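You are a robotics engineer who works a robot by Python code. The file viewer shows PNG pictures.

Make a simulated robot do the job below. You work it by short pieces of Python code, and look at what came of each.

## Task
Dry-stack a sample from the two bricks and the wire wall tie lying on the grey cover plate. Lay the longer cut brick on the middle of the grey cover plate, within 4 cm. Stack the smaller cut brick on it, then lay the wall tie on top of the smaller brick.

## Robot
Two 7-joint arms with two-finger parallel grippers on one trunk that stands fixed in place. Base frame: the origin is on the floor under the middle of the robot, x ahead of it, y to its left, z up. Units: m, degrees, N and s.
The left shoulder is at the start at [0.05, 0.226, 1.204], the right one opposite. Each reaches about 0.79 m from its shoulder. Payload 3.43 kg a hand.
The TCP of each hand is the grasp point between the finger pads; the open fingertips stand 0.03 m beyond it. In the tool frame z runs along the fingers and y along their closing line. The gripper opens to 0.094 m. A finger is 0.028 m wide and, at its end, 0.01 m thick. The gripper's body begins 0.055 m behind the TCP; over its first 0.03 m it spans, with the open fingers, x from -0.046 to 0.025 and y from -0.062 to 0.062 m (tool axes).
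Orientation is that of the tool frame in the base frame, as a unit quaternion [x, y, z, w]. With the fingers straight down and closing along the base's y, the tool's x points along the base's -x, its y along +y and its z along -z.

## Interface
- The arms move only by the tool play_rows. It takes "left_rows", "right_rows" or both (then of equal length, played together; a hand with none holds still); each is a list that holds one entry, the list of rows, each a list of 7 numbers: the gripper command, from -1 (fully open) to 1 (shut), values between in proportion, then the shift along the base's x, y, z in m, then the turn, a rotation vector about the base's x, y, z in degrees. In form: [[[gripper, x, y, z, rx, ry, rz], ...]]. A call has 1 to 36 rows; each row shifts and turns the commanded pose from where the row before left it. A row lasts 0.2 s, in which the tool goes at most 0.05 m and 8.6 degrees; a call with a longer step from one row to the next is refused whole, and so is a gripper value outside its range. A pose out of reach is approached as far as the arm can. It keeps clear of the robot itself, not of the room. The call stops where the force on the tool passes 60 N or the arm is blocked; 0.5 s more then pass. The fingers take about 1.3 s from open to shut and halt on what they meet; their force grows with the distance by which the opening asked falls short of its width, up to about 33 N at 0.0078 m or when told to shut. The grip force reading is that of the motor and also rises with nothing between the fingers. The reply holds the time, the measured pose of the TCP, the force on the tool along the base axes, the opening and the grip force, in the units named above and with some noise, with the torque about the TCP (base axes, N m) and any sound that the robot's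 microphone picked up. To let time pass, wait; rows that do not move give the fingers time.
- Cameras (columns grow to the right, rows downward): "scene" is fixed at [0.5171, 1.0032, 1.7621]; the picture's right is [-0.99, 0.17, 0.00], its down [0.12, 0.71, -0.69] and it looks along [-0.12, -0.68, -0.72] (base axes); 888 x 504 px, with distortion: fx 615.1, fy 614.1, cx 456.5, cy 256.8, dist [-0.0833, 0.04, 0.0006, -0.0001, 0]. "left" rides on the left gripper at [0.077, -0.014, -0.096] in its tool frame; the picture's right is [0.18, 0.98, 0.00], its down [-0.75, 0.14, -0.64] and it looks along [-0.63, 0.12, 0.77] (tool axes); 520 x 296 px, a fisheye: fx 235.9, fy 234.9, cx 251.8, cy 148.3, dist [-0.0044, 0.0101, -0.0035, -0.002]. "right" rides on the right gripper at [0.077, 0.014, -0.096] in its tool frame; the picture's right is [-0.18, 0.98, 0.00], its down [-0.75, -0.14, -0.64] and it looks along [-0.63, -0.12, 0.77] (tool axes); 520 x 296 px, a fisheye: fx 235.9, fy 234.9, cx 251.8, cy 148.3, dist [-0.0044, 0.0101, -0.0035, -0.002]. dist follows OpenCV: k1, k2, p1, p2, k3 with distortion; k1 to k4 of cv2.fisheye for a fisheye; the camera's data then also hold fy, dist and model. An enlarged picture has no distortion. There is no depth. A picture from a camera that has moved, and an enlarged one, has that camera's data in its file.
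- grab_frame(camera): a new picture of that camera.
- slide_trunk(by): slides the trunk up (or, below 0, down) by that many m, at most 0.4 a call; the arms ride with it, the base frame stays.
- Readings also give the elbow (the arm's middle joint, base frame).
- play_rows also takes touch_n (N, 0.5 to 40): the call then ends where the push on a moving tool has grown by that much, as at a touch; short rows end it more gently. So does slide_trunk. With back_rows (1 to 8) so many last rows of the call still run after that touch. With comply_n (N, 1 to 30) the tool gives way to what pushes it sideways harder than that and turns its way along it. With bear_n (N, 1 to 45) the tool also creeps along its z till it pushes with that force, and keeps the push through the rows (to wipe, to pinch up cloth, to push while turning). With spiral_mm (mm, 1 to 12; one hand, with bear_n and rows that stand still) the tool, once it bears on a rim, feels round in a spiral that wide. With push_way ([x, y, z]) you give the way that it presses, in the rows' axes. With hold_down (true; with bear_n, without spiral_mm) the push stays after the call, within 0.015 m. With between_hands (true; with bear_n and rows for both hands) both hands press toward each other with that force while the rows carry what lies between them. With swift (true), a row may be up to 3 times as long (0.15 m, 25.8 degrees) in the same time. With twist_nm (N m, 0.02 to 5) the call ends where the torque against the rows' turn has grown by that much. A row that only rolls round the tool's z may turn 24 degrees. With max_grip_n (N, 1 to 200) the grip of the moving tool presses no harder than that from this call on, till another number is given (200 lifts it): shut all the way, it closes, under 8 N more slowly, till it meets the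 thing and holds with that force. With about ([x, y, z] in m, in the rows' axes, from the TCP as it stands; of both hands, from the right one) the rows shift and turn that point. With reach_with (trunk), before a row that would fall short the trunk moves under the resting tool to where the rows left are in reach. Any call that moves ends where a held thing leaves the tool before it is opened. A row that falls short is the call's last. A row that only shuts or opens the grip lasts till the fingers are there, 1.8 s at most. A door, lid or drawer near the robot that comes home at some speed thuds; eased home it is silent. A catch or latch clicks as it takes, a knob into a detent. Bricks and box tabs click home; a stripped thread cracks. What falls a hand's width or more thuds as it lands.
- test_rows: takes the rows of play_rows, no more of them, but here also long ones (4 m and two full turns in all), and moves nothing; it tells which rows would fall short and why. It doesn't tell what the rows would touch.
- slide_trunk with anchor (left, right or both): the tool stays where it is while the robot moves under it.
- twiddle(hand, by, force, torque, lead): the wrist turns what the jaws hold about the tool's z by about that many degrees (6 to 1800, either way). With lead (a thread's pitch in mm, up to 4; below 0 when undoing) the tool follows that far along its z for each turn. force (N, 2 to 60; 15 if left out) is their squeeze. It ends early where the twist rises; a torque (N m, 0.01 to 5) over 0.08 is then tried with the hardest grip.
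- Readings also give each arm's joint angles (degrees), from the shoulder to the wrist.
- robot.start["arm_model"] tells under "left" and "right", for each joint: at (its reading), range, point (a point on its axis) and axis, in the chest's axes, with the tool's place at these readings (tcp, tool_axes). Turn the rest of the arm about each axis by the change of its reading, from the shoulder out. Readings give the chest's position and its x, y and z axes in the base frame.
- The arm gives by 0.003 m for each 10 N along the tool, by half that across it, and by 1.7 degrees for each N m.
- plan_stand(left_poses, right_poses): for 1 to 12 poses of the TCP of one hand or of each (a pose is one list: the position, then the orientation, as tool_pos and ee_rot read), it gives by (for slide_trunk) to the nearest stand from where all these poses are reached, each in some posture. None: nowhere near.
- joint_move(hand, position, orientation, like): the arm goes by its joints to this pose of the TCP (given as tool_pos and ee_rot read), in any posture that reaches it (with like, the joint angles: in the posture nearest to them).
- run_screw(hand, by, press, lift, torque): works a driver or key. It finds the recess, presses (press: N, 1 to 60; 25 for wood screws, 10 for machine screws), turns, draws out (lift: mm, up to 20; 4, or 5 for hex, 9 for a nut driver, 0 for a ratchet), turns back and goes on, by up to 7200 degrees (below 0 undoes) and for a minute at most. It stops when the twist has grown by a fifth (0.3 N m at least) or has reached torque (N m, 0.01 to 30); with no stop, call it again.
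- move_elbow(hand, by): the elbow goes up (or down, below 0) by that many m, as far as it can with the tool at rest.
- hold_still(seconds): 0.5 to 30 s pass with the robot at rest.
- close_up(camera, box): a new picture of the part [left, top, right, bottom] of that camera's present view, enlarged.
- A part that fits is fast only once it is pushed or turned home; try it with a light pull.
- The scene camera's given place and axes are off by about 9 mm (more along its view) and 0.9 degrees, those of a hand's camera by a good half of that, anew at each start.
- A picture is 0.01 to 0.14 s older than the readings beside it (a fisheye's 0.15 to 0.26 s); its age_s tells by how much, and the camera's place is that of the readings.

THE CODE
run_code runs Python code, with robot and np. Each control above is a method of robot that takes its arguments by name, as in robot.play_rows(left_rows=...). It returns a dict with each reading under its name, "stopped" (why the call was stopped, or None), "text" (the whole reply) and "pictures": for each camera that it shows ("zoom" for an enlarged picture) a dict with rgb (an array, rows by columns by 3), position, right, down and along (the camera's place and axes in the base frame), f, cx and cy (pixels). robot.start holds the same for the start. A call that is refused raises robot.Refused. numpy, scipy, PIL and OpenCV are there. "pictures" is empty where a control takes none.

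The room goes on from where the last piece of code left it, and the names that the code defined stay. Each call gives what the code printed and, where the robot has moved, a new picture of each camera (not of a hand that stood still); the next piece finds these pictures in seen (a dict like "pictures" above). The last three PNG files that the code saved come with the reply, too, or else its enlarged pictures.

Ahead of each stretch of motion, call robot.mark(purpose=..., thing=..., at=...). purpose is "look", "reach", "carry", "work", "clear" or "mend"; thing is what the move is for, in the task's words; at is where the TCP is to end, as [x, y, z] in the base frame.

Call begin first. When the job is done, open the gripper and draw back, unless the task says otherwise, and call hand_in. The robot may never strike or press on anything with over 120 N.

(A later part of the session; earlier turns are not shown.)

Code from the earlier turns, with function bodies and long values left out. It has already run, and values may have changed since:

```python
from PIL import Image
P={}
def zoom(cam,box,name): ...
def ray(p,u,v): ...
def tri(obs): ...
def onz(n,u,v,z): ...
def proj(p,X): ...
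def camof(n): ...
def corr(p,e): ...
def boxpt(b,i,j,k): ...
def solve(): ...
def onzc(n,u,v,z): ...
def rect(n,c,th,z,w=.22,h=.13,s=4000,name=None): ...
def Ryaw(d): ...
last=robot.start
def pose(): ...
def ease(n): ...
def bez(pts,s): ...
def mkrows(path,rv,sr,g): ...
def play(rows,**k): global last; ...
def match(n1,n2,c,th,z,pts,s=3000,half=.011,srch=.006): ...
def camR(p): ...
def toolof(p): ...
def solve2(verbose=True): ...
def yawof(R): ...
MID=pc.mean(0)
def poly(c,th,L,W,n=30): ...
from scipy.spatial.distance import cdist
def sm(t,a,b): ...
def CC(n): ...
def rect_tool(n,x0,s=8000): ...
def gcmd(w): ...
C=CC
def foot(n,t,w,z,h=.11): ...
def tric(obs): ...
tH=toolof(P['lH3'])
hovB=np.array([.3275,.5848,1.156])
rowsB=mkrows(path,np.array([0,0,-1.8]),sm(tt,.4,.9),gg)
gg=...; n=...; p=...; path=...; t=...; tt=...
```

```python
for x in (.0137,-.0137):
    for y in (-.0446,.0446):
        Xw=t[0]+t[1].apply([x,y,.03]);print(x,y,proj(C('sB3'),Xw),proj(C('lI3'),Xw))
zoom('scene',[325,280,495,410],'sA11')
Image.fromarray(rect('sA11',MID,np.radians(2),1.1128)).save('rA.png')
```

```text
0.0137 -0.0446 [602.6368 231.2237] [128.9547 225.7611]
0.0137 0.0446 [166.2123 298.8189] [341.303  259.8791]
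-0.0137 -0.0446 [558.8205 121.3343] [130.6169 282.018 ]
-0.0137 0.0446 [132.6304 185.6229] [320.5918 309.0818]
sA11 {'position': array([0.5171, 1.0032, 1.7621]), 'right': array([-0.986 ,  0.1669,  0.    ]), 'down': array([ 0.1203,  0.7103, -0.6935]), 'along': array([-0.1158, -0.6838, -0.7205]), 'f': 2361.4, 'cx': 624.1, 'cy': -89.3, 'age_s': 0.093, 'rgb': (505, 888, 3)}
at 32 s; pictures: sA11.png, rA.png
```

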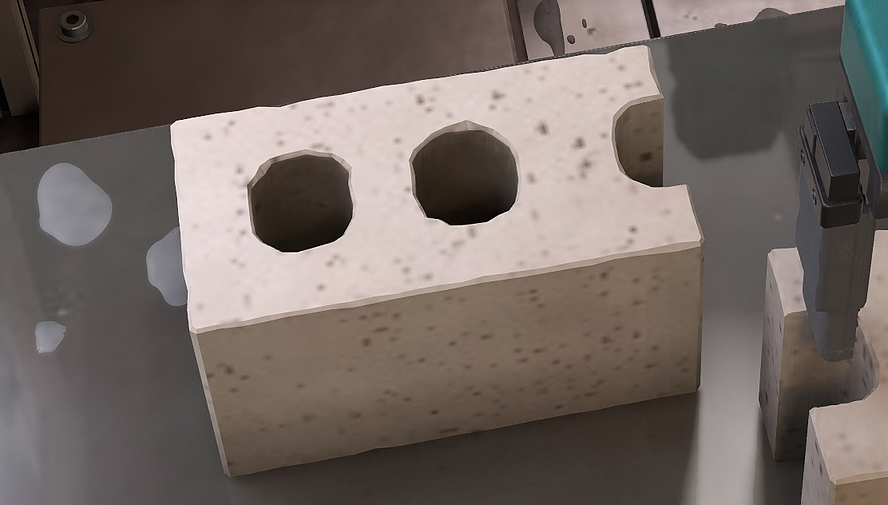

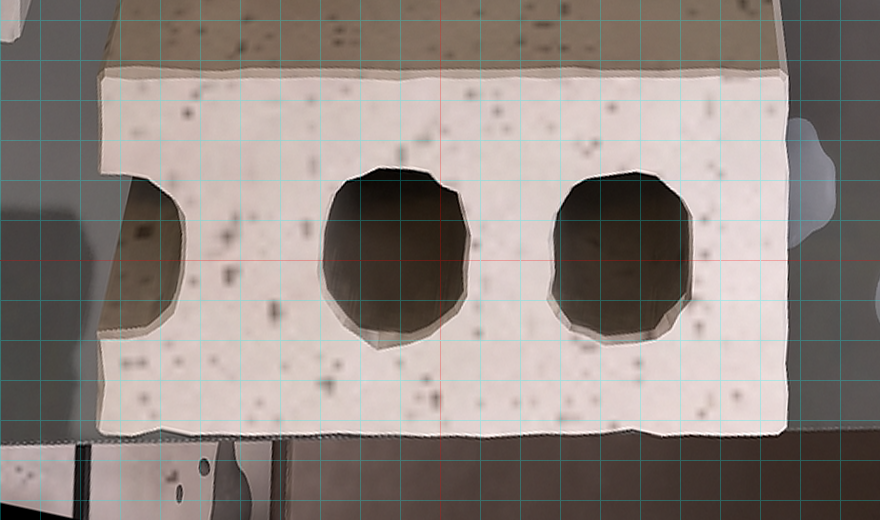

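```python
robot.mark(purpose='reach',thing='smaller cut brick',at=[.3275,.5858,1.085])
dz=[.003,.004]+[.005]*12+[.003]
rows=[[gcmd(.089),0,0,-d,0,0,0] for d in dz]
rows[0][1:3]=[0,.0015];rows[1][1:3]=[0,.0006]
play(rows,touch_n=7)
if last['stopped'] is None and last['left_tool_pos'][2]<1.092:
    play([[1,0,0,0,0,0,0]])
zoom('left',[70,40,430,230],'lJ3')
zoom('scene',[470,300,650,445],'sB4')
t=toolof(P['lJ3']);print(t[0],yawof(t[1]))
```

```text
stopped None {'clock': 35.2, 'left_tool_pos': [0.3278, 0.5846, 1.0841], 'left_ee_rot': [0.705, 0.709, 0.003, 0.001], 'left_wrist_force': [-0.1, 0.2, -0.3], 'left_wrist_torque': [0.0, -0.02, 0.01], 'left_grip_width': 0.0892, 'left_grasp_force': 0.1, 'left_joint angles': [11.0, 113.7, -24.2, 87.7, -66.1, 79.4, 78.5], 'left_elbow': [0.045, 0.5088, 1.321], "left joints allow a turn about the tool's z of": [250.0, -120.0], 'chest position': [0.0001, -0.0001, 1.2039]}
  > left joints allow a turn about the tool's z of: [250.0, -120.0]
stopped None {'clock': 36.3, 'left_tool_pos': [0.3278, 0.5845, 1.0841], 'left_ee_rot': [0.705, 0.709, 0.003, 0.001], 'left_wrist_force': [-0.3, 0.4, 0.4], 'left_mean force': [0.18, 0.04, -0.03], 'left_wrist_torque': [0.03, 0.02, 0.0], 'left_grip_width': 0.0771, 'left_grasp_force': 32.8, 'left_joint angles': [11.0, 113.7, -24.2, 87.7, -66.1, 79.4, 78.5], 'left_elbow': [0.045, 0.5088, 1.321], "left joints allow a turn about the tool's z of": [250.0, -120.0], 'chest position': [0.0001, -0.0001, 1.2039]}
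  > left joints allow a turn about the tool's z of: [250.0, -120.0]
lJ3 {'position': array([0.3123, 0.6624, 1.183 ]), 'right': array([0.9819, 0.1894, 0.0064]), 'down': array([ 0.1417, -0.7567,  0.6382]), 'along': array([ 0.1258, -0.6256, -0.7699]), 'f': 245.5, 'cx': 264.0, 'cy': 281.9, 'age_s': 0.171, 'rgb': (520, 520, 3)}
sB4 {'position': array([0.5171, 1.0032, 1.7621]), 'right': array([-0.986 ,  0.1669,  0.    ]), 'down': array([ 0.1203,  0.7103, -0.6935]), 'along': array([-0.1158, -0.6838, -0.7205]), 'f': 2098.6, 'cx': 85.9, 'cy': -147.8, 'age_s': 0.072, 'rgb': (505, 888, 3)}
[0.3271 0.5864 1.0861] [-89.5787   0.465    0.2779]
at 36 s; pictures: scene, left, lJ3.png, sB4.png
```

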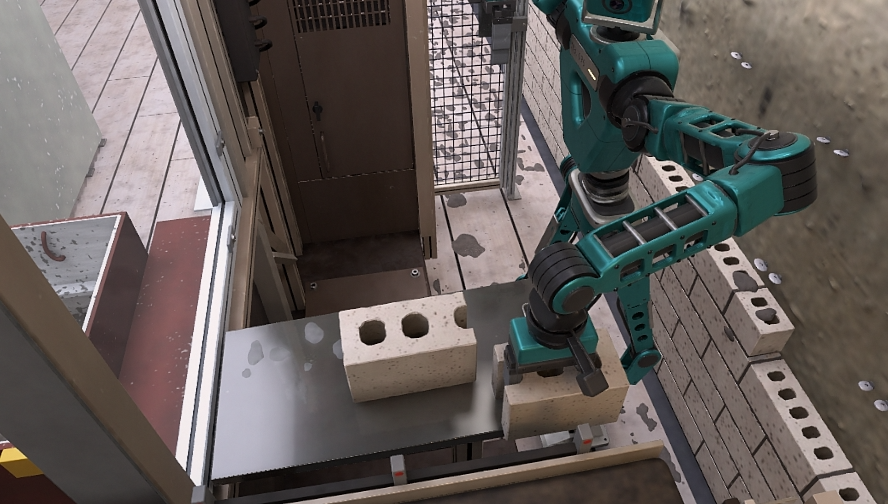

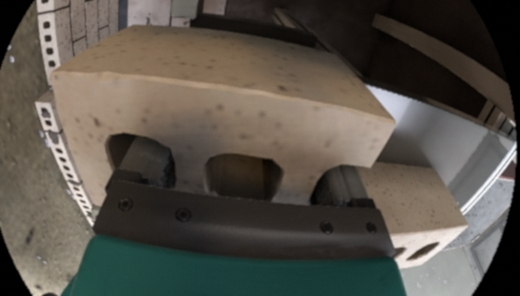

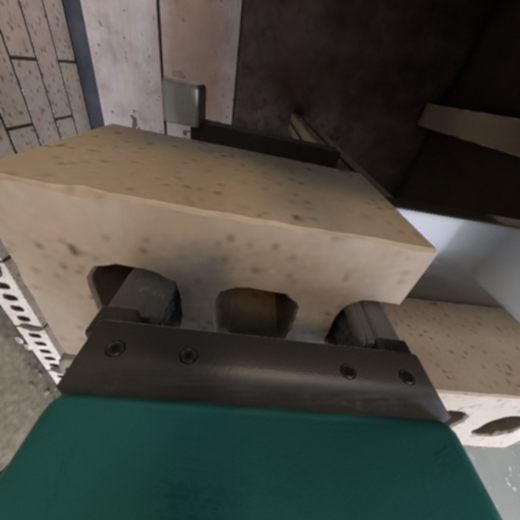

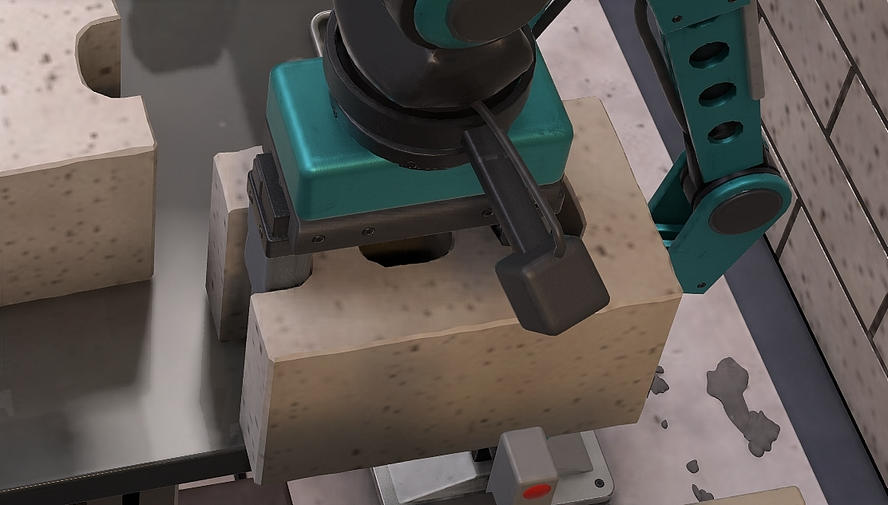

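```python
robot.mark(purpose='carry',thing='smaller cut brick',at=[.5115,.4925,1.177])
p=np.array([.3275,.5858,1.085]);tg=np.array([.5105,.4920,1.195])
n=28;tt=np.linspace(0,1,n+1)
path=np.tile(p,(n+1,1))
path[:,0]+=sm(tt,.33,.93)*(tg-p)[0];path[:,1]+=sm(tt,.18,.9)*(tg-p)[1]
path[:,2]+=.132*sm(tt,0,.45)+(tg[2]-p[2]-.132)*sm(tt,.72,1)
pA=poly([.4947,.4917],np.radians(1.9),.174,.09)
print([(round(float(cdist(poly(q-[.0174,0,0],0,.152,.09),pA).min()),3),round(float(q[2]-1.085-.1),3)) for q in path[:16]])
rows=mkrows(path,np.array([0,0,1.7]),sm(tt,.35,.9),1)
r=robot.test_rows(left_rows=[rows])['text'];print(r)
if 'every row' in r:
    play(rows)
    zoom('left',[70,40,430,230],'lK3')
    zoom('scene',[320,230,500,410],'sB5')
    t=toolof(P['lK3']);print(t[0],yawof(t[1]))
```

```text
[(0.021, -0.1), (0.021, -0.098), (0.021, -0.091), (0.021, -0.081), (0.021, -0.069), (0.021, -0.054), (0.021, -0.039), (0.021, -0.023), (0.02, -0.008), (0.02, 0.006), (0.019, 0.017), (0.015, 0.026), (0.007, 0.031), (0.002, 0.032), (0.002, 0.032), (0.0, 0.032)]
max step 0.017593969571003096 0.16535168322990856
every row is in reach
stopped None {'clock': 43.1, 'left_tool_pos': [0.5118, 0.4909, 1.1963], 'left_ee_rot': [0.695, 0.719, -0.001, 0.0], 'left_wrist_force': [-0.7, -0.3, -22.2], 'left_wrist_torque': [0.04, -0.41, 0.04], 'left_grip_width': 0.0771, 'left_grasp_force': 33.0, 'left_joint angles': [-43.3, 139.1, 23.7, 49.3, -45.4, 91.7, 80.5], 'left_elbow': [0.2222, 0.4173, 1.367], "left joints allow a turn about the tool's z of": [260.0, -90.0], 'chest position': [0.001, 0.0016, 1.2068]}
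  > left joints allow a turn about the tool's z of: [260.0, -90.0]
lK3 {'position': array([0.4941, 0.5687, 1.2928]), 'right': array([ 0.9767,  0.2147, -0.0022]), 'down': array([ 0.1657, -0.747 ,  0.6438]), 'along': array([ 0.1365, -0.6291, -0.7652]), 'f': 245.5, 'cx': 264.0, 'cy': 281.9, 'age_s': 0.163, 'rgb': (520, 520, 3)}
sB5 {'position': array([0.5171, 1.0032, 1.7621]), 'right': array([-0.986 ,  0.1669,  0.    ]), 'down': array([ 0.1203,  0.7103, -0.6935]), 'along': array([-0.1158, -0.6838, -0.7205]), 'f': 1708.4, 'cx': 574.3, 'cy': 74.9, 'age_s': 0.097, 'rgb': (505, 888, 3)}
[0.5102 0.4922 1.1965] [-88.1013  -0.0383  -0.1364]
at 43 s; pictures: scene, left, lK3.png, sB5.png
```

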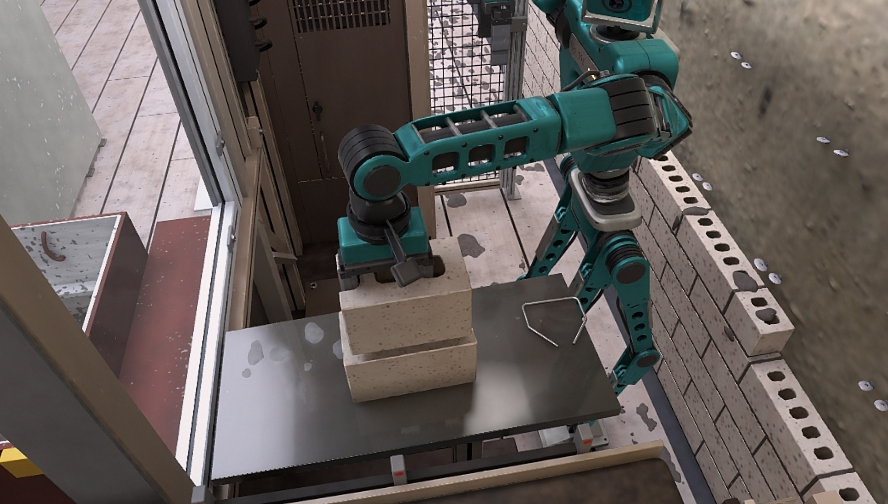

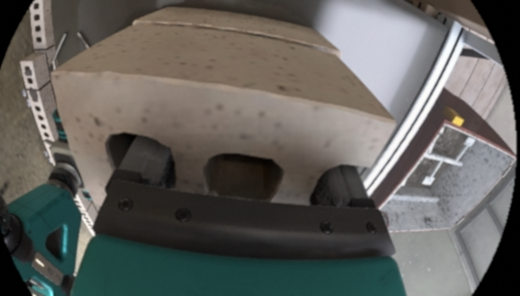

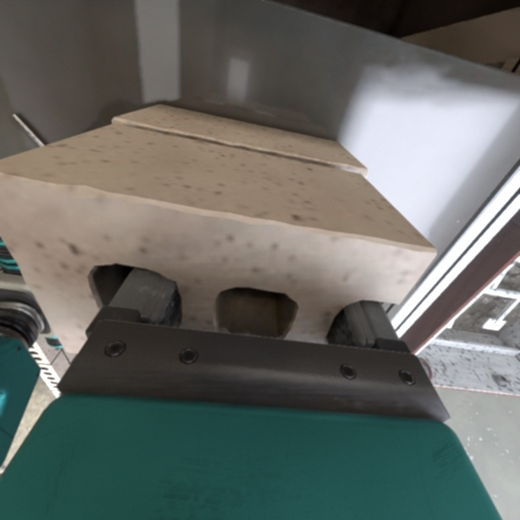

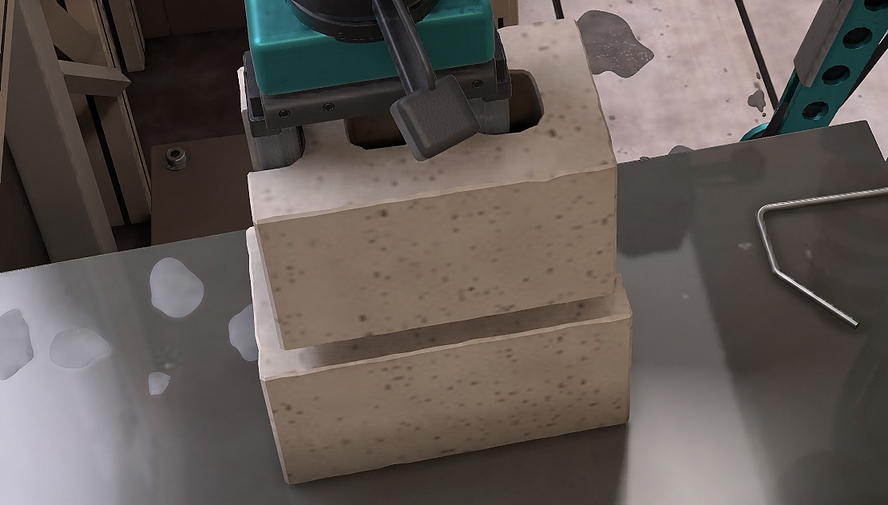

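```python
robot.mark(purpose='carry',thing='smaller cut brick',at=[.511,.492,1.175])
play([[1,0,0,-d,0,0,0] for d in [.004]*3+[.003]*2+[.002]*6],touch_n=17)
if last['left_wrist_force'][2]>-11:
    robot.mark(purpose='clear',thing='smaller cut brick',at=[.511,.492,1.27])
    play([[gcmd(.089),0,0,0,0,0,0]])
zoom('left',[70,40,430,230],'lL3')
zoom('scene',[320,230,500,410],'sB6')
zoom('scene',[500,280,610,360],'sT2')
t=toolof(P['lL3']);print(t[0],yawof(t[1]))
```

```text
stopped stopped in row 11 (left hand): the force on the tool changed by as much as was asked; the commanded pose now lies on the row's line, as far along as the tool got {'clock': 45.8, 'left_tool_pos': [0.5105, 0.4907, 1.1787], 'left_ee_rot': [0.695, 0.719, 0.0, 0.0], 'left_wrist_force': [0.9, -0.4, -17.1], 'left_wrist_torque': [0.01, -0.13, 0.01], 'left_grip_width': 0.0771, 'left_grasp_force': 32.9, 'left_joint angles': [-43.3, 138.0, 22.8, 52.5, -45.7, 88.6, 81.5], 'left_elbow': [0.2238, 0.423, 1.3605], "left joints allow a turn about the tool's z of": [260.0, -90.0], 'chest position': [0.0008, 0.0013, 1.2066]}
  > left joints allow a turn about the tool's z of: [260.0, -90.0]
  > stopped in row 11 (left hand): the force on the tool changed by as much as was asked; the commanded pose now lies on the row's line, as far along as the tool got
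lL3 {'position': array([0.4928, 0.568 , 1.2744]), 'right': array([ 0.9764,  0.2161, -0.0005]), 'down': array([ 0.1661, -0.749 ,  0.6414]), 'along': array([ 0.1383, -0.6262, -0.7672]), 'f': 245.5, 'cx': 264.0, 'cy': 281.9, 'age_s': 0.16, 'rgb': (520, 520, 3)}
sB6 {'position': array([0.5171, 1.0032, 1.7621]), 'right': array([-0.986 ,  0.1669,  0.    ]), 'down': array([ 0.1203,  0.7103, -0.6935]), 'along': array([-0.1158, -0.6838, -0.7205]), 'f': 1708.4, 'cx': 574.3, 'cy': 74.9, 'age_s': 0.095, 'rgb': (505, 888, 3)}
sT2 {'position': array([0.5171, 1.0032, 1.7621]), 'right': array([-0.986 ,  0.1669,  0.    ]), 'down': array([ 0.1203,  0.7103, -0.6935]), 'along': array([-0.1158, -0.6838, -0.7205]), 'f': 3838.9, 'cx': -174.5, 'cy': -145.1, 'age_s': 0.095, 'rgb': (505, 888, 3)}
[0.5091 0.4919 1.1779] [-88.0173   0.158   -0.0693]
at 46 s; pictures: scene, left, lL3.png, sB6.png, sT2.png
```

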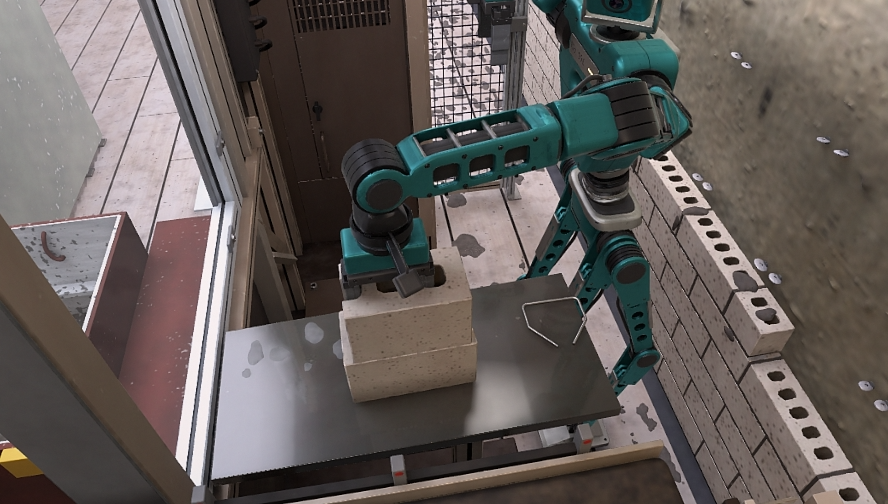

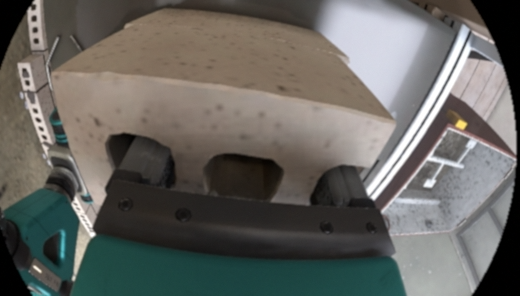

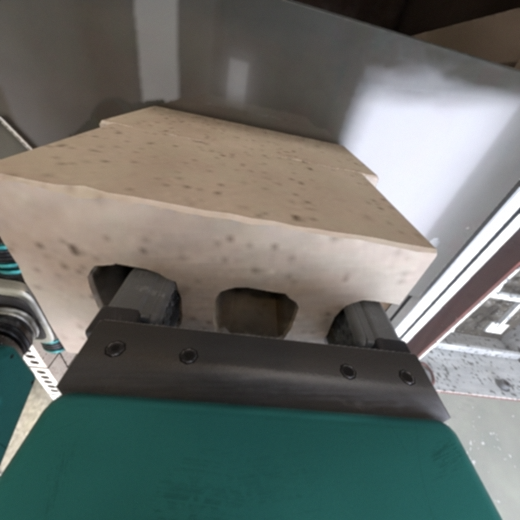

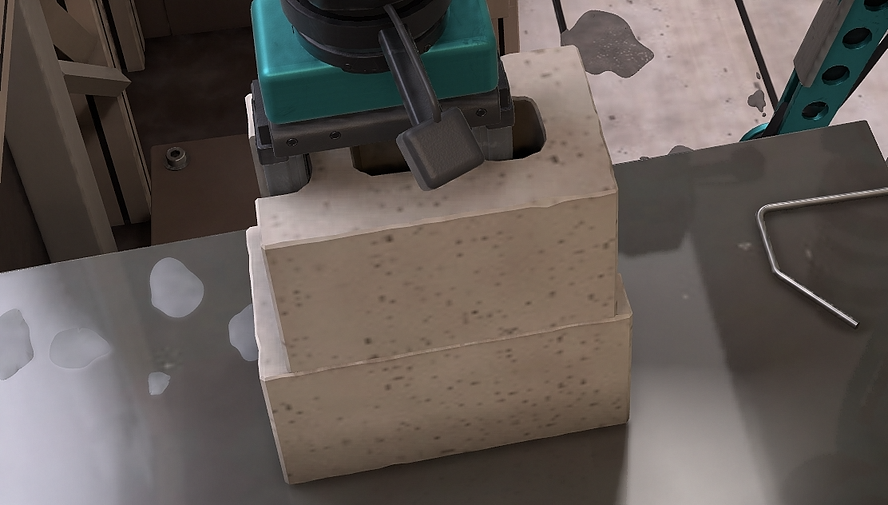

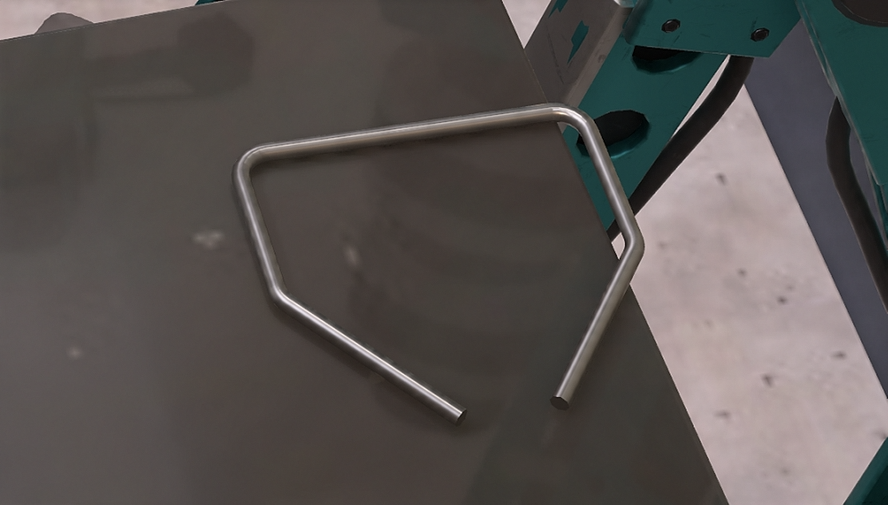

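```python
b1=onzc('sT2',290,150,1.0226);b2=onzc('sT2',530,115,1.0226);print(b1,b2,np.degrees(np.arctan2(*(b1-b2)[[1,0]])))
print([onzc('sT2',*uv,1.0226) for uv in[(257,235),(614,185),(461,415),(561,402)]])
robot.mark(purpose='clear',thing='smaller cut brick',at=[.51,.492,1.27])
play([[1,0,0,-.002,0,0,0],[1,0,0,-.002,0,0,0],[gcmd(.089),0,0,0,0,0,0]])
if np.linalg.norm(last['left_wrist_force'])<4:
    p,R=pose();t=toolof(robot.grab_frame(camera='left')['pictures']['left']);p=(p+t[0])/2;print(p,yawof(t[1]))
    hovT=np.array([.265,(b1[1]+b2[1])/2,1.068])
    n=32;tt=np.linspace(0,1,n+1)
    path=np.tile(p,(n+1,1))
    path[:,:2]+=np.outer(sm(tt,.2,.8),(hovT-p)[:2])
    path[:,2]+=.098*sm(tt,0,.26)+(hovT[2]-p[2]-.098)*sm(tt,.5,1)
    gg=np.where(tt[1:]>.3,gcmd(.024),gcmd(.089))
    rv=(Ryaw(180.3)*t[1].inv()).as_rotvec(degrees=True);print(rv)
    print(path[::2])
    rows=mkrows(path,rv,sm(tt,.22,.82),gg)
    r=robot.test_rows(left_rows=[rows])['text'];print(r)
    if 'every row' in r:
        robot.mark(purpose='reach',thing='wire wall tie',at=[.265,float(hovT[1]),1.051])
        play(rows)
        zoom('left',[150,0,400,200],'lM3')
        zoom('scene',[500,260,610,350],'sT3')
        zoom('scene',[320,230,500,410],'sB7')
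        t=toolof(P['lM3']);print(t[0],yawof(t[1]))
```

```text
[0.2953 0.4106 1.0226] [0.233  0.4101 1.0226] 0.45689619848155083
[array([0.3102, 0.4355, 1.0226]), array([0.2194, 0.4357, 1.0226]), array([0.2766, 0.4963, 1.0226]), array([0.2524, 0.4968, 1.0226])]
stopped None {'clock': 47.0, 'left_tool_pos': [0.508, 0.4892, 1.1739], 'left_ee_rot': [0.694, 0.72, -0.001, 0.0], 'left_wrist_force': [-0.5, 0.8, -0.5], 'left_wrist_torque': [0.01, 0.02, 0.0], 'left_grip_width': 0.089, 'left_grasp_force': 0.1, 'left_joint angles': [-43.1, 137.6, 22.5, 53.8, -45.8, 87.8, 82.3], 'left_elbow': [0.2202, 0.4245, 1.3615], "left joints allow a turn about the tool's z of": [260.0, -90.0], 'chest position': [-0.0007, 0.0004, 1.2069]}
  > left joints allow a turn about the tool's z of: [260.0, -90.0]
[0.5075 0.4888 1.1742] [-87.8611   0.2156   0.031 ]
[ -0.1498   0.1914 -91.8388]
[[0.5075 0.4888 1.1742]
 [0.5075 0.4888 1.1885]
 [0.5075 0.4888 1.2204]
 [0.5075 0.4888 1.2536]
 [0.5028 0.4873 1.2718]
 [0.4852 0.4816 1.2722]
 [0.4577 0.4727 1.2722]
 [0.4236 0.4617 1.2722]
 [0.3863 0.4496 1.2722]
 [0.3489 0.4375 1.2634]
 [0.3149 0.4265 1.2403]
 [0.2874 0.4176 1.2076]
 [0.2698 0.4119 1.1701]
 [0.265  0.4104 1.1326]
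 [0.265  0.4104 1.0999]
 [0.265  0.4104 1.0768]
 [0.265  0.4104 1.068 ]]
max step 0.02190388003325106 7.166914615290757
every row is in reach
stopped None {'clock': 54.6, 'left_tool_pos': [0.2687, 0.4141, 1.0659], 'left_ee_rot': [1.0, 0.001, 0.0, 0.002], 'left_wrist_force': [0.0, 0.6, 0.4], 'left_wrist_torque': [-0.07, -0.02, 0.02], 'left_grip_width': 0.0248, 'left_grasp_force': 0.1, 'left_joint angles': [38.7, 113.6, -39.4, 129.2, -74.5, 80.0, 23.0], 'left_elbow': [-0.005, 0.5117, 1.304], "left joints allow a turn about the tool's z of": [190.0, -170.0], 'chest position': [-0.0006, 0.0005, 1.207]}
  > left joints allow a turn about the tool's z of: [190.0, -170.0]
lM3 {'position': array([0.3445, 0.4297, 1.1629]), 'right': array([ 0.1858, -0.9826,  0.0004]), 'down': array([-0.7536, -0.1422,  0.6418]), 'along': array([-0.6306, -0.1197, -0.7668]), 'f': 368.0, 'cx': 199.1, 'cy': 373.1, 'age_s': 0.176, 'rgb': (520, 520, 3)}
sT3 {'position': array([0.5171, 1.0032, 1.7621]), 'right': array([-0.986 ,  0.1669,  0.    ]), 'down': array([ 0.1203,  0.7103, -0.6935]), 'along': array([-0.1158, -0.6838, -0.7205]), 'f': 3418.4, 'cx': -106.3, 'cy': -17.7, 'age_s': 0.077, 'rgb': (505, 888, 3)}
sB7 {'position': array([0.5171, 1.0032, 1.7621]), 'right': array([-0.986 ,  0.1669,  0.    ]), 'down': array([ 0.1203,  0.7103, -0.6935]), 'along': array([-0.1158, -0.6838, -0.7205]), 'f': 1708.4, 'cx': 574.3, 'cy': 74.9, 'age_s': 0.077, 'rgb': (505, 888, 3)}
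[0.2679 0.4156 1.0664] [-179.7892    0.1341   -0.0107]
at 55 s; pictures: scene, left, lM3.png, sT3.png, sB7.png
```

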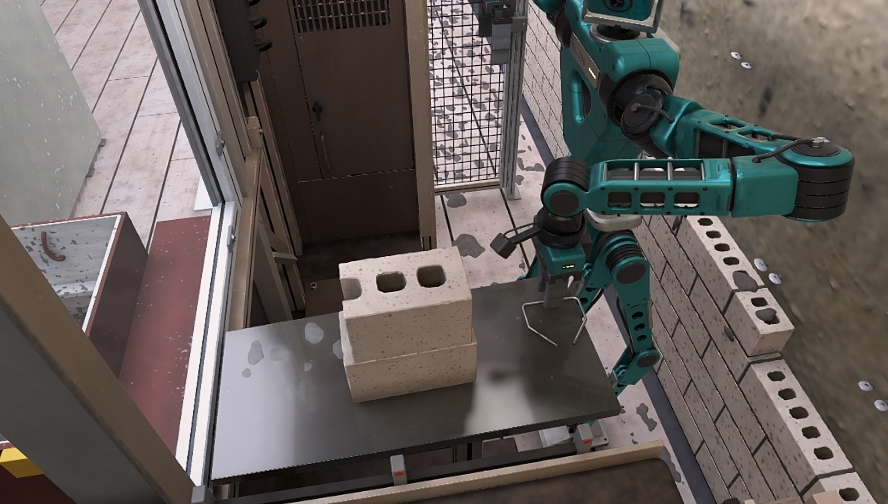

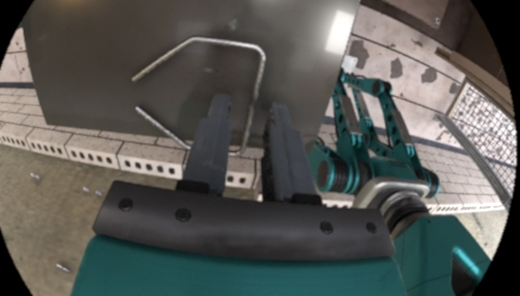

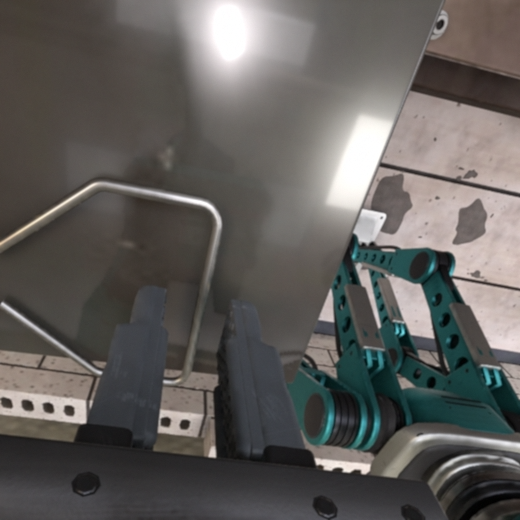

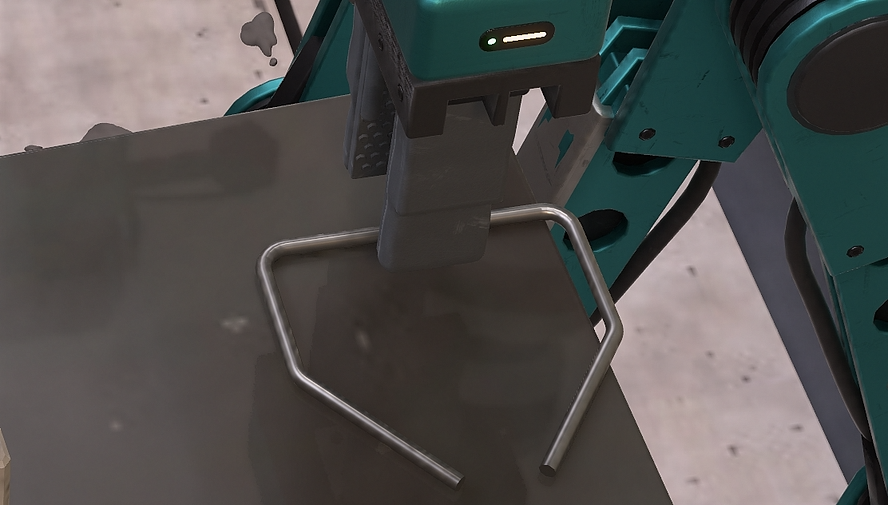

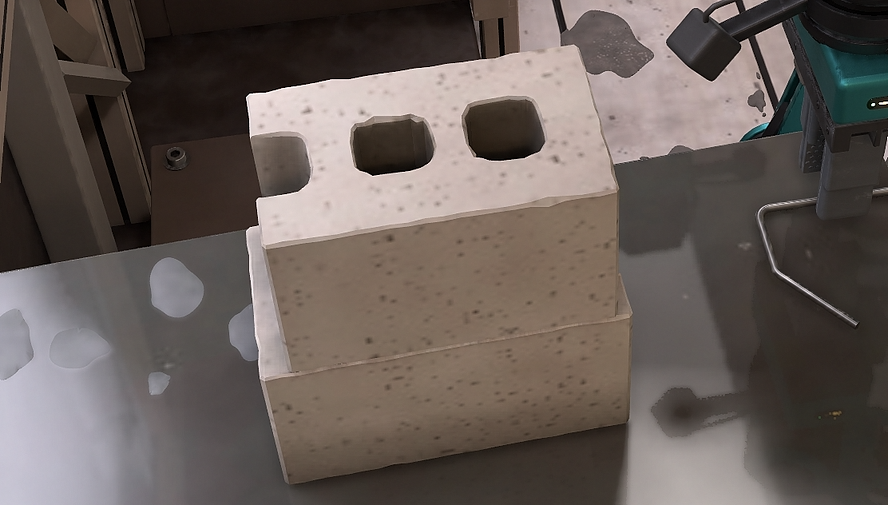

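```python
print([onzc('lM3',*uv,1.0226) for uv in[(215,235),(187,368),(150,194)]], t[0])
print(tric([('lM3',166,156),('sT3',233,324)]),tric([('lM3',97,186),('sT3',297,374)]),tric([('lM3',3,304),('sT3',547,468)]))
for x in (.0137,-.0137):
    for y in (-.0124,.0124):
        Xw=t[0]+t[1].apply([x,y,.03]);print(x,y,proj(C('sT3'),Xw),proj(C('lM3'),Xw))
Image.fromarray(rect('sB7',MID,np.radians(2),1.204)).save('rB.png')
```

```text
[array([0.3002, 0.4125, 1.0226]), array([0.2328, 0.4126, 1.0226]), array([0.3104, 0.4386, 1.0226])] [0.2679 0.4156 1.0664]
(array([0.323 , 0.4344, 1.0226]), [0.0004, 0.0004]) (array([0.3106, 0.4567, 1.0259]), [0.0, 0.0]) (array([0.2538, 0.4973, 1.0234]), [0.0008, 0.0008])
0.0137 -0.0124 [376.2838 253.7902] [166.5288 288.3977]
0.0137 0.0124 [351.9696 186.595 ] [229.3925 298.498 ]
-0.0137 -0.0124 [472.5921 240.1653] [158.9252 345.4779]
-0.0137 0.0124 [446.6408 173.4484] [215.1791 353.4918]
at 55 s; pictures: rB.png
```

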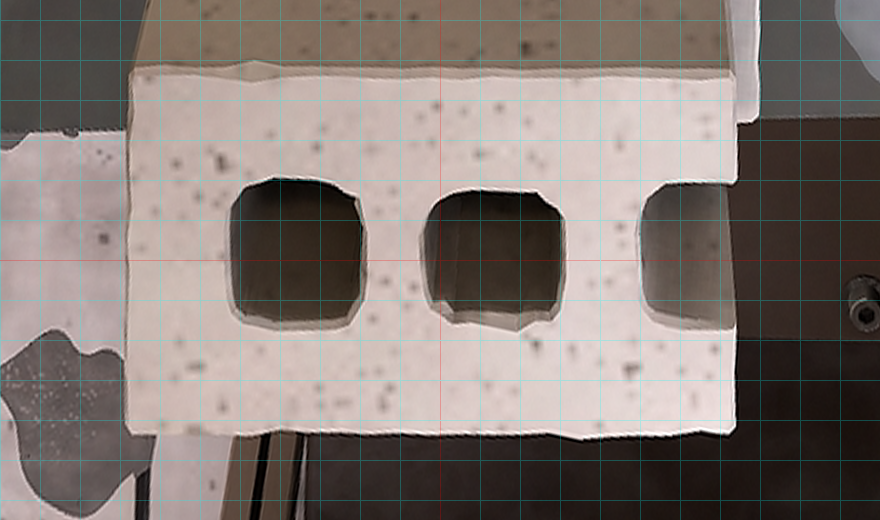

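```python
robot.mark(purpose='reach',thing='wire wall tie',at=[.265,.4125,1.050])
g0=gcmd(.024)
rows=[[g0,-.0015,-.0016,-.003,0,0,0],[g0,-.0013,-.0014,-.004,0,0,0],[g0,0,0,-.003,0,0,0],[g0,0,0,-.002,0,0,0]]+[[g0,0,0,-.0012,0,0,0]]*9
play(rows,touch_n=3)
if last['stopped'] is not None:
    play([[1,0,0,0,0,0,0]])
zoom('left',[195,60,305,170],'lN3')
zoom('scene',[500,260,610,350],'sT4')
t=toolof(P['lN3']);print(t[0],yawof(t[1]))
```

```text
stopped stopped in row 11 (left hand): the force on the tool changed by as much as was asked; the commanded pose now lies on the row's line, as far along as the tool got {'clock': 57.2, 'left_tool_pos': [0.2642, 0.4109, 1.0496], 'left_ee_rot': [1.0, 0.001, 0.0, 0.002], 'left_wrist_force': [-0.1, -0.4, -0.4], 'left_wrist_torque': [0.03, -0.02, 0.0], 'left_grip_width': 0.0248, 'left_grasp_force': 0.1, 'left_joint angles': [37.9, 113.6, -42.0, 130.7, -76.8, 76.9, 24.0], 'left_elbow': [-0.0029, 0.5073, 1.3023], "left joints allow a turn about the tool's z of": [190.0, -170.0], 'chest position': [-0.0006, 0.0004, 1.2069]}
  > left joints allow a turn about the tool's z of: [190.0, -170.0]
  > stopped in row 11 (left hand): the force on the tool changed by as much as was asked; the commanded pose now lies on the row's line, as far along as the tool got
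stopped None {'clock': 58.2, 'left_tool_pos': [0.2641, 0.411, 1.0496], 'left_ee_rot': [1.0, 0.002, 0.0, 0.002], 'left_wrist_force': [1.1, 0.3, -0.7], 'left_mean force': [0.23, 0.38, 0.15], 'left_wrist_torque': [0.03, -0.03, -0.03], 'left_grip_width': 0.0034, 'left_grasp_force': 33.0, 'left_joint angles': [37.9, 113.6, -42.0, 130.7, -76.7, 76.9, 24.0], 'left_elbow': [-0.0029, 0.5073, 1.3023], "left joints allow a turn about the tool's z of": [190.0, -170.0], 'chest position': [-0.0006, 0.0005, 1.207]}
  > left joints allow a turn about the tool's z of: [190.0, -170.0]
lN3 {'position': array([0.3424, 0.4253, 1.1465]), 'right': array([ 0.1875, -0.9823,  0.0019]), 'down': array([-0.7525, -0.1424,  0.6431]), 'along': array([-0.6314, -0.122 , -0.7658]), 'f': 1040.7, 'cx': 268.5, 'cy': 420.6, 'age_s': 0.17, 'rgb': (520, 520, 3)}
sT4 {'position': array([0.5171, 1.0032, 1.7621]), 'right': array([-0.986 ,  0.1669,  0.    ]), 'down': array([ 0.1203,  0.7103, -0.6935]), 'along': array([-0.1158, -0.6838, -0.7205]), 'f': 3418.4, 'cx': -106.3, 'cy': -17.7, 'age_s': 0.071, 'rgb': (505, 888, 3)}
[0.2657 0.4109 1.0501] [-179.692     0.0577    0.0867]
at 58 s; pictures: scene, left, lN3.png, sT4.png
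```

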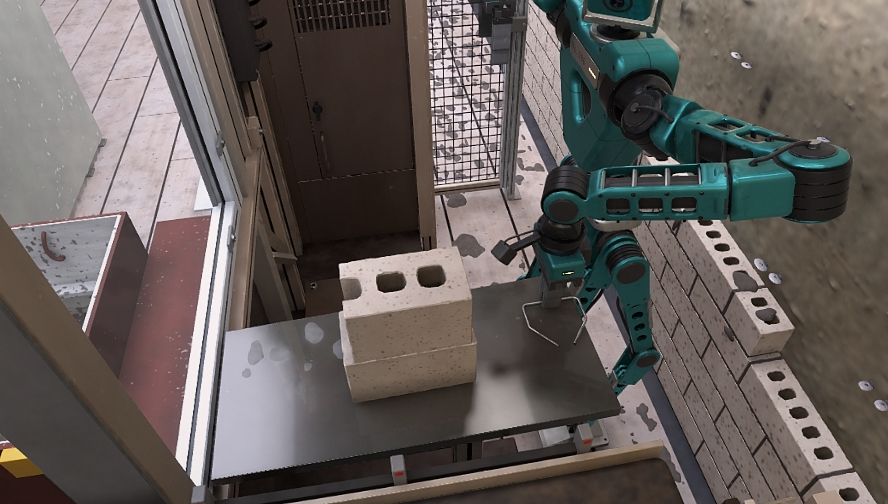

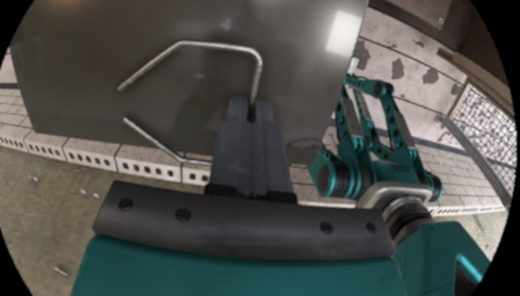

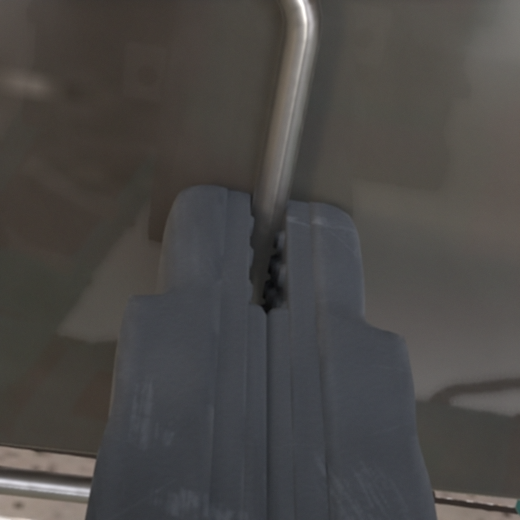

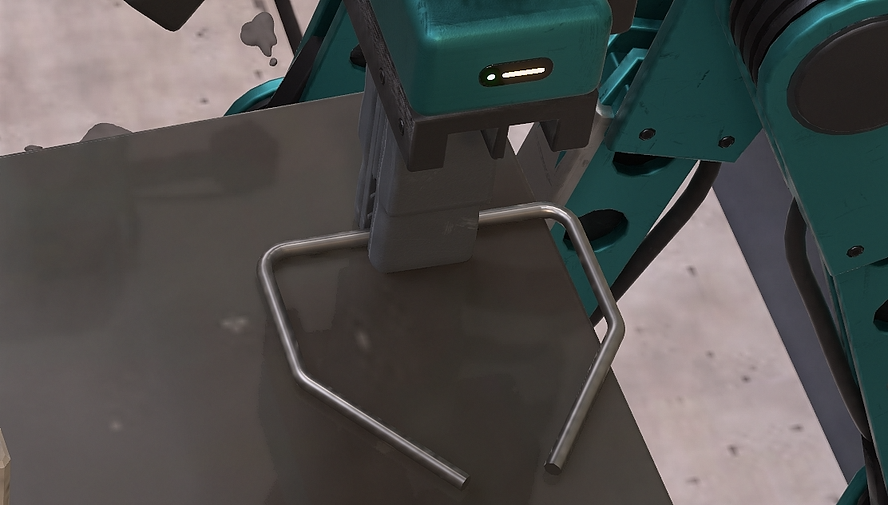

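```python
robot.mark(purpose='carry',thing='wire wall tie',at=[.4925,.454,1.235])
s=ease(4)
play([[1,float(.006*d),0,float(.025*d),0,0,0] for d in np.diff(s)])
zoom('left',[195,60,305,170],'lO3')
zoom('scene',[495,250,605,350],'sT5')
t=toolof(P['lO3']);print(t[0],yawof(t[1]))
```

```text
stopped None {'clock': 59.3, 'left_tool_pos': [0.2716, 0.4099, 1.0741], 'left_ee_rot': [1.0, 0.001, -0.001, 0.002], 'left_wrist_force': [-0.2, 0.8, -1.0], 'left_wrist_torque': [-0.01, -0.02, -0.01], 'left_grip_width': 0.0034, 'left_grasp_force': 32.7, 'left_joint angles': [38.4, 112.8, -36.8, 128.9, -73.6, 81.9, 23.8], 'left_elbow': [-0.0038, 0.5116, 1.3007], "left joints allow a turn about the tool's z of": [190.0, -170.0], 'chest position': [-0.0006, 0.0005, 1.207]}
  > left joints allow a turn about the tool's z of: [190.0, -170.0]
lO3 {'position': array([0.3471, 0.4254, 1.1712]), 'right': array([ 0.1866, -0.9824,  0.004 ]), 'down': array([-0.7524, -0.1403,  0.6436]), 'along': array([-0.6317, -0.1231, -0.7654]), 'f': 1040.7, 'cx': 268.5, 'cy': 420.6, 'age_s': 0.165, 'rgb': (520, 520, 3)}
sT5 {'position': array([0.5171, 1.0032, 1.7621]), 'right': array([-0.986 ,  0.1669,  0.    ]), 'down': array([ 0.1203,  0.7103, -0.6935]), 'along': array([-0.1158, -0.6838, -0.7205]), 'f': 3080.9, 'cx': -26.9, 'cy': 34.2, 'age_s': 0.099, 'rgb': (505, 888, 3)}
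[0.2703 0.4109 1.0749] [-179.7437    0.042     0.212 ]
at 59 s; pictures: scene, left, lO3.png, sT5.png
```

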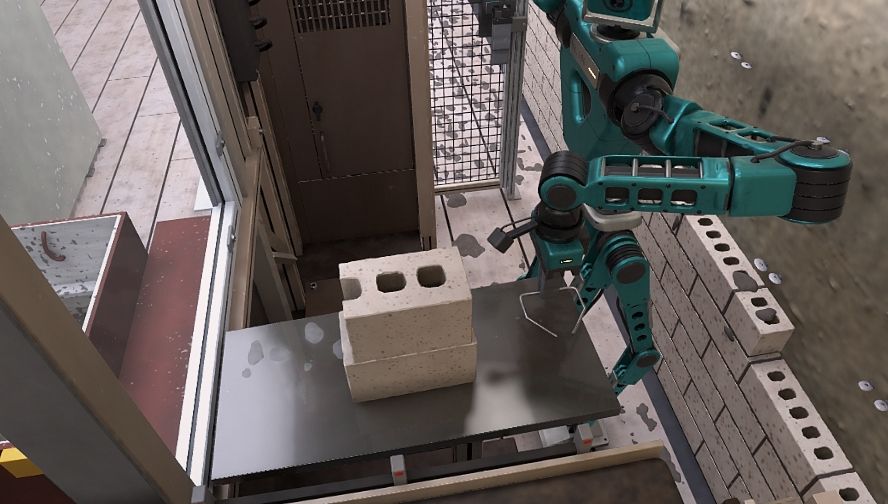

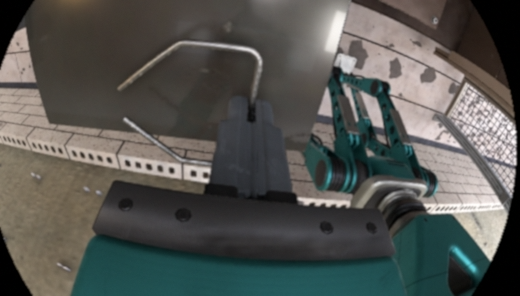

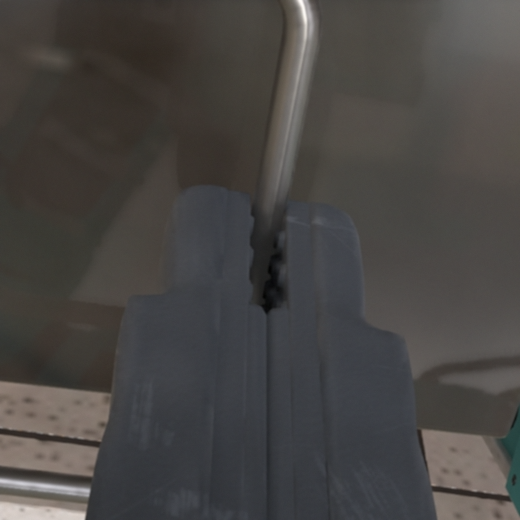

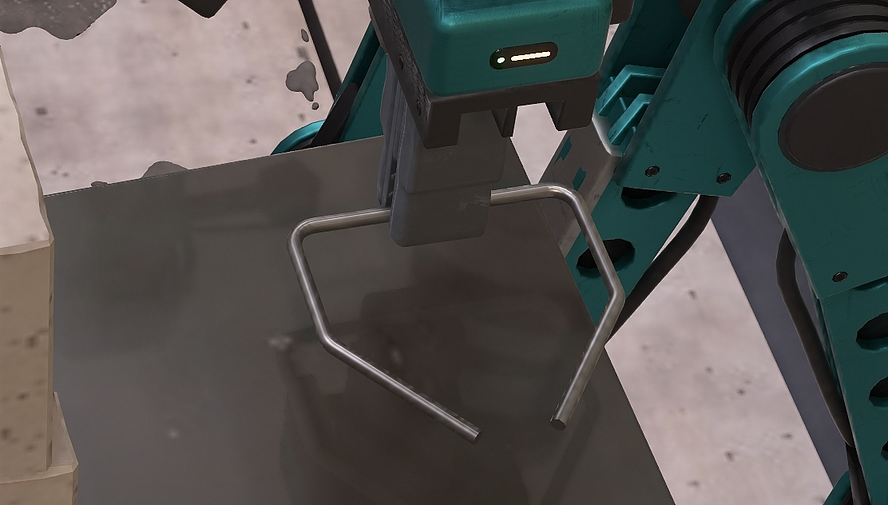

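```python
robot.mark(purpose='carry',thing='wire wall tie',at=[.4933,.454,1.234])
p=(pose()[0]+t[0])/2;tg=np.array([.4933,.454,1.247])
n=24;tt=np.linspace(0,1,n+1)
path=np.tile(p,(n+1,1))
path[:,:2]+=np.outer(sm(tt,.25,.95),(tg-p)[:2])
path[:,2]+=.2*sm(tt,0,.58)+(tg[2]-p[2]-.2)*sm(tt,.68,1)
print(path[::2])
rows=mkrows(path,np.array([0,0,1.6]),sm(tt,.3,.9),1)
r=robot.test_rows(left_rows=[rows])['text'];print(r)
if 'every row' in r:
    play(rows)
    zoom('left',[90,10,320,200],'lP3')
    zoom('scene',[330,225,480,325],'sT6')
    t=toolof(P['lP3']);print(t[0],yawof(t[1]))
```

```text
[[0.271  0.4104 1.0745]
 [0.271  0.4104 1.0857]
 [0.271  0.4104 1.1146]
 [0.271  0.4104 1.1539]
 [0.2797 0.4121 1.1967]
 [0.3028 0.4166 1.2358]
 [0.3358 0.4231 1.2641]
 [0.3742 0.4306 1.2745]
 [0.4135 0.4384 1.2745]
 [0.4492 0.4454 1.2711]
 [0.4768 0.4508 1.2616]
 [0.4918 0.4537 1.2516]
 [0.4933 0.454  1.247 ]]
max step 0.022914637957514698 0.16636659807956136
every row is in reach
stopped None {'clock': 64.4, 'left_tool_pos': [0.4952, 0.4536, 1.2474], 'left_ee_rot': [1.0, 0.015, -0.003, 0.0], 'left_wrist_force': [0.2, 0.8, -0.3], 'left_wrist_torque': [-0.02, 0.01, -0.02], 'left_grip_width': 0.0034, 'left_grasp_force': 33.2, 'left_joint angles': [-36.4, 140.6, 26.1, 54.2, -46.4, 96.8, -3.9], 'left_elbow': [0.2091, 0.4115, 1.3898], "left joints allow a turn about the tool's z of": [170.0, -180.0], 'chest position': [-0.0006, 0.0005, 1.2071]}
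  > left joints allow a turn about the tool's z of: [170.0, -180.0]
lP3 {'position': array([0.5706, 0.4716, 1.3436]), 'right': array([ 0.2128, -0.9771, -0.0005]), 'down': array([-0.7461, -0.1627,  0.6457]), 'along': array([-0.631 , -0.137 , -0.7635]), 'f': 399.2, 'cx': 384.4, 'cy': 371.3, 'age_s': 0.174, 'rgb': (520, 520, 3)}
sT6 {'position': array([0.5171, 1.0032, 1.7621]), 'right': array([-0.986 ,  0.1669,  0.    ]), 'down': array([ 0.1203,  0.7103, -0.6935]), 'along': array([-0.1158, -0.6838, -0.7205]), 'f': 3086.2, 'cx': 703.8, 'cy': 160.4, 'age_s': 0.075, 'rgb': (505, 888, 3)}
[0.4939 0.4554 1.2475] [-178.2154   -0.1616   -0.0108]
at 64 s; pictures: scene, left, lP3.png, sT6.png
```

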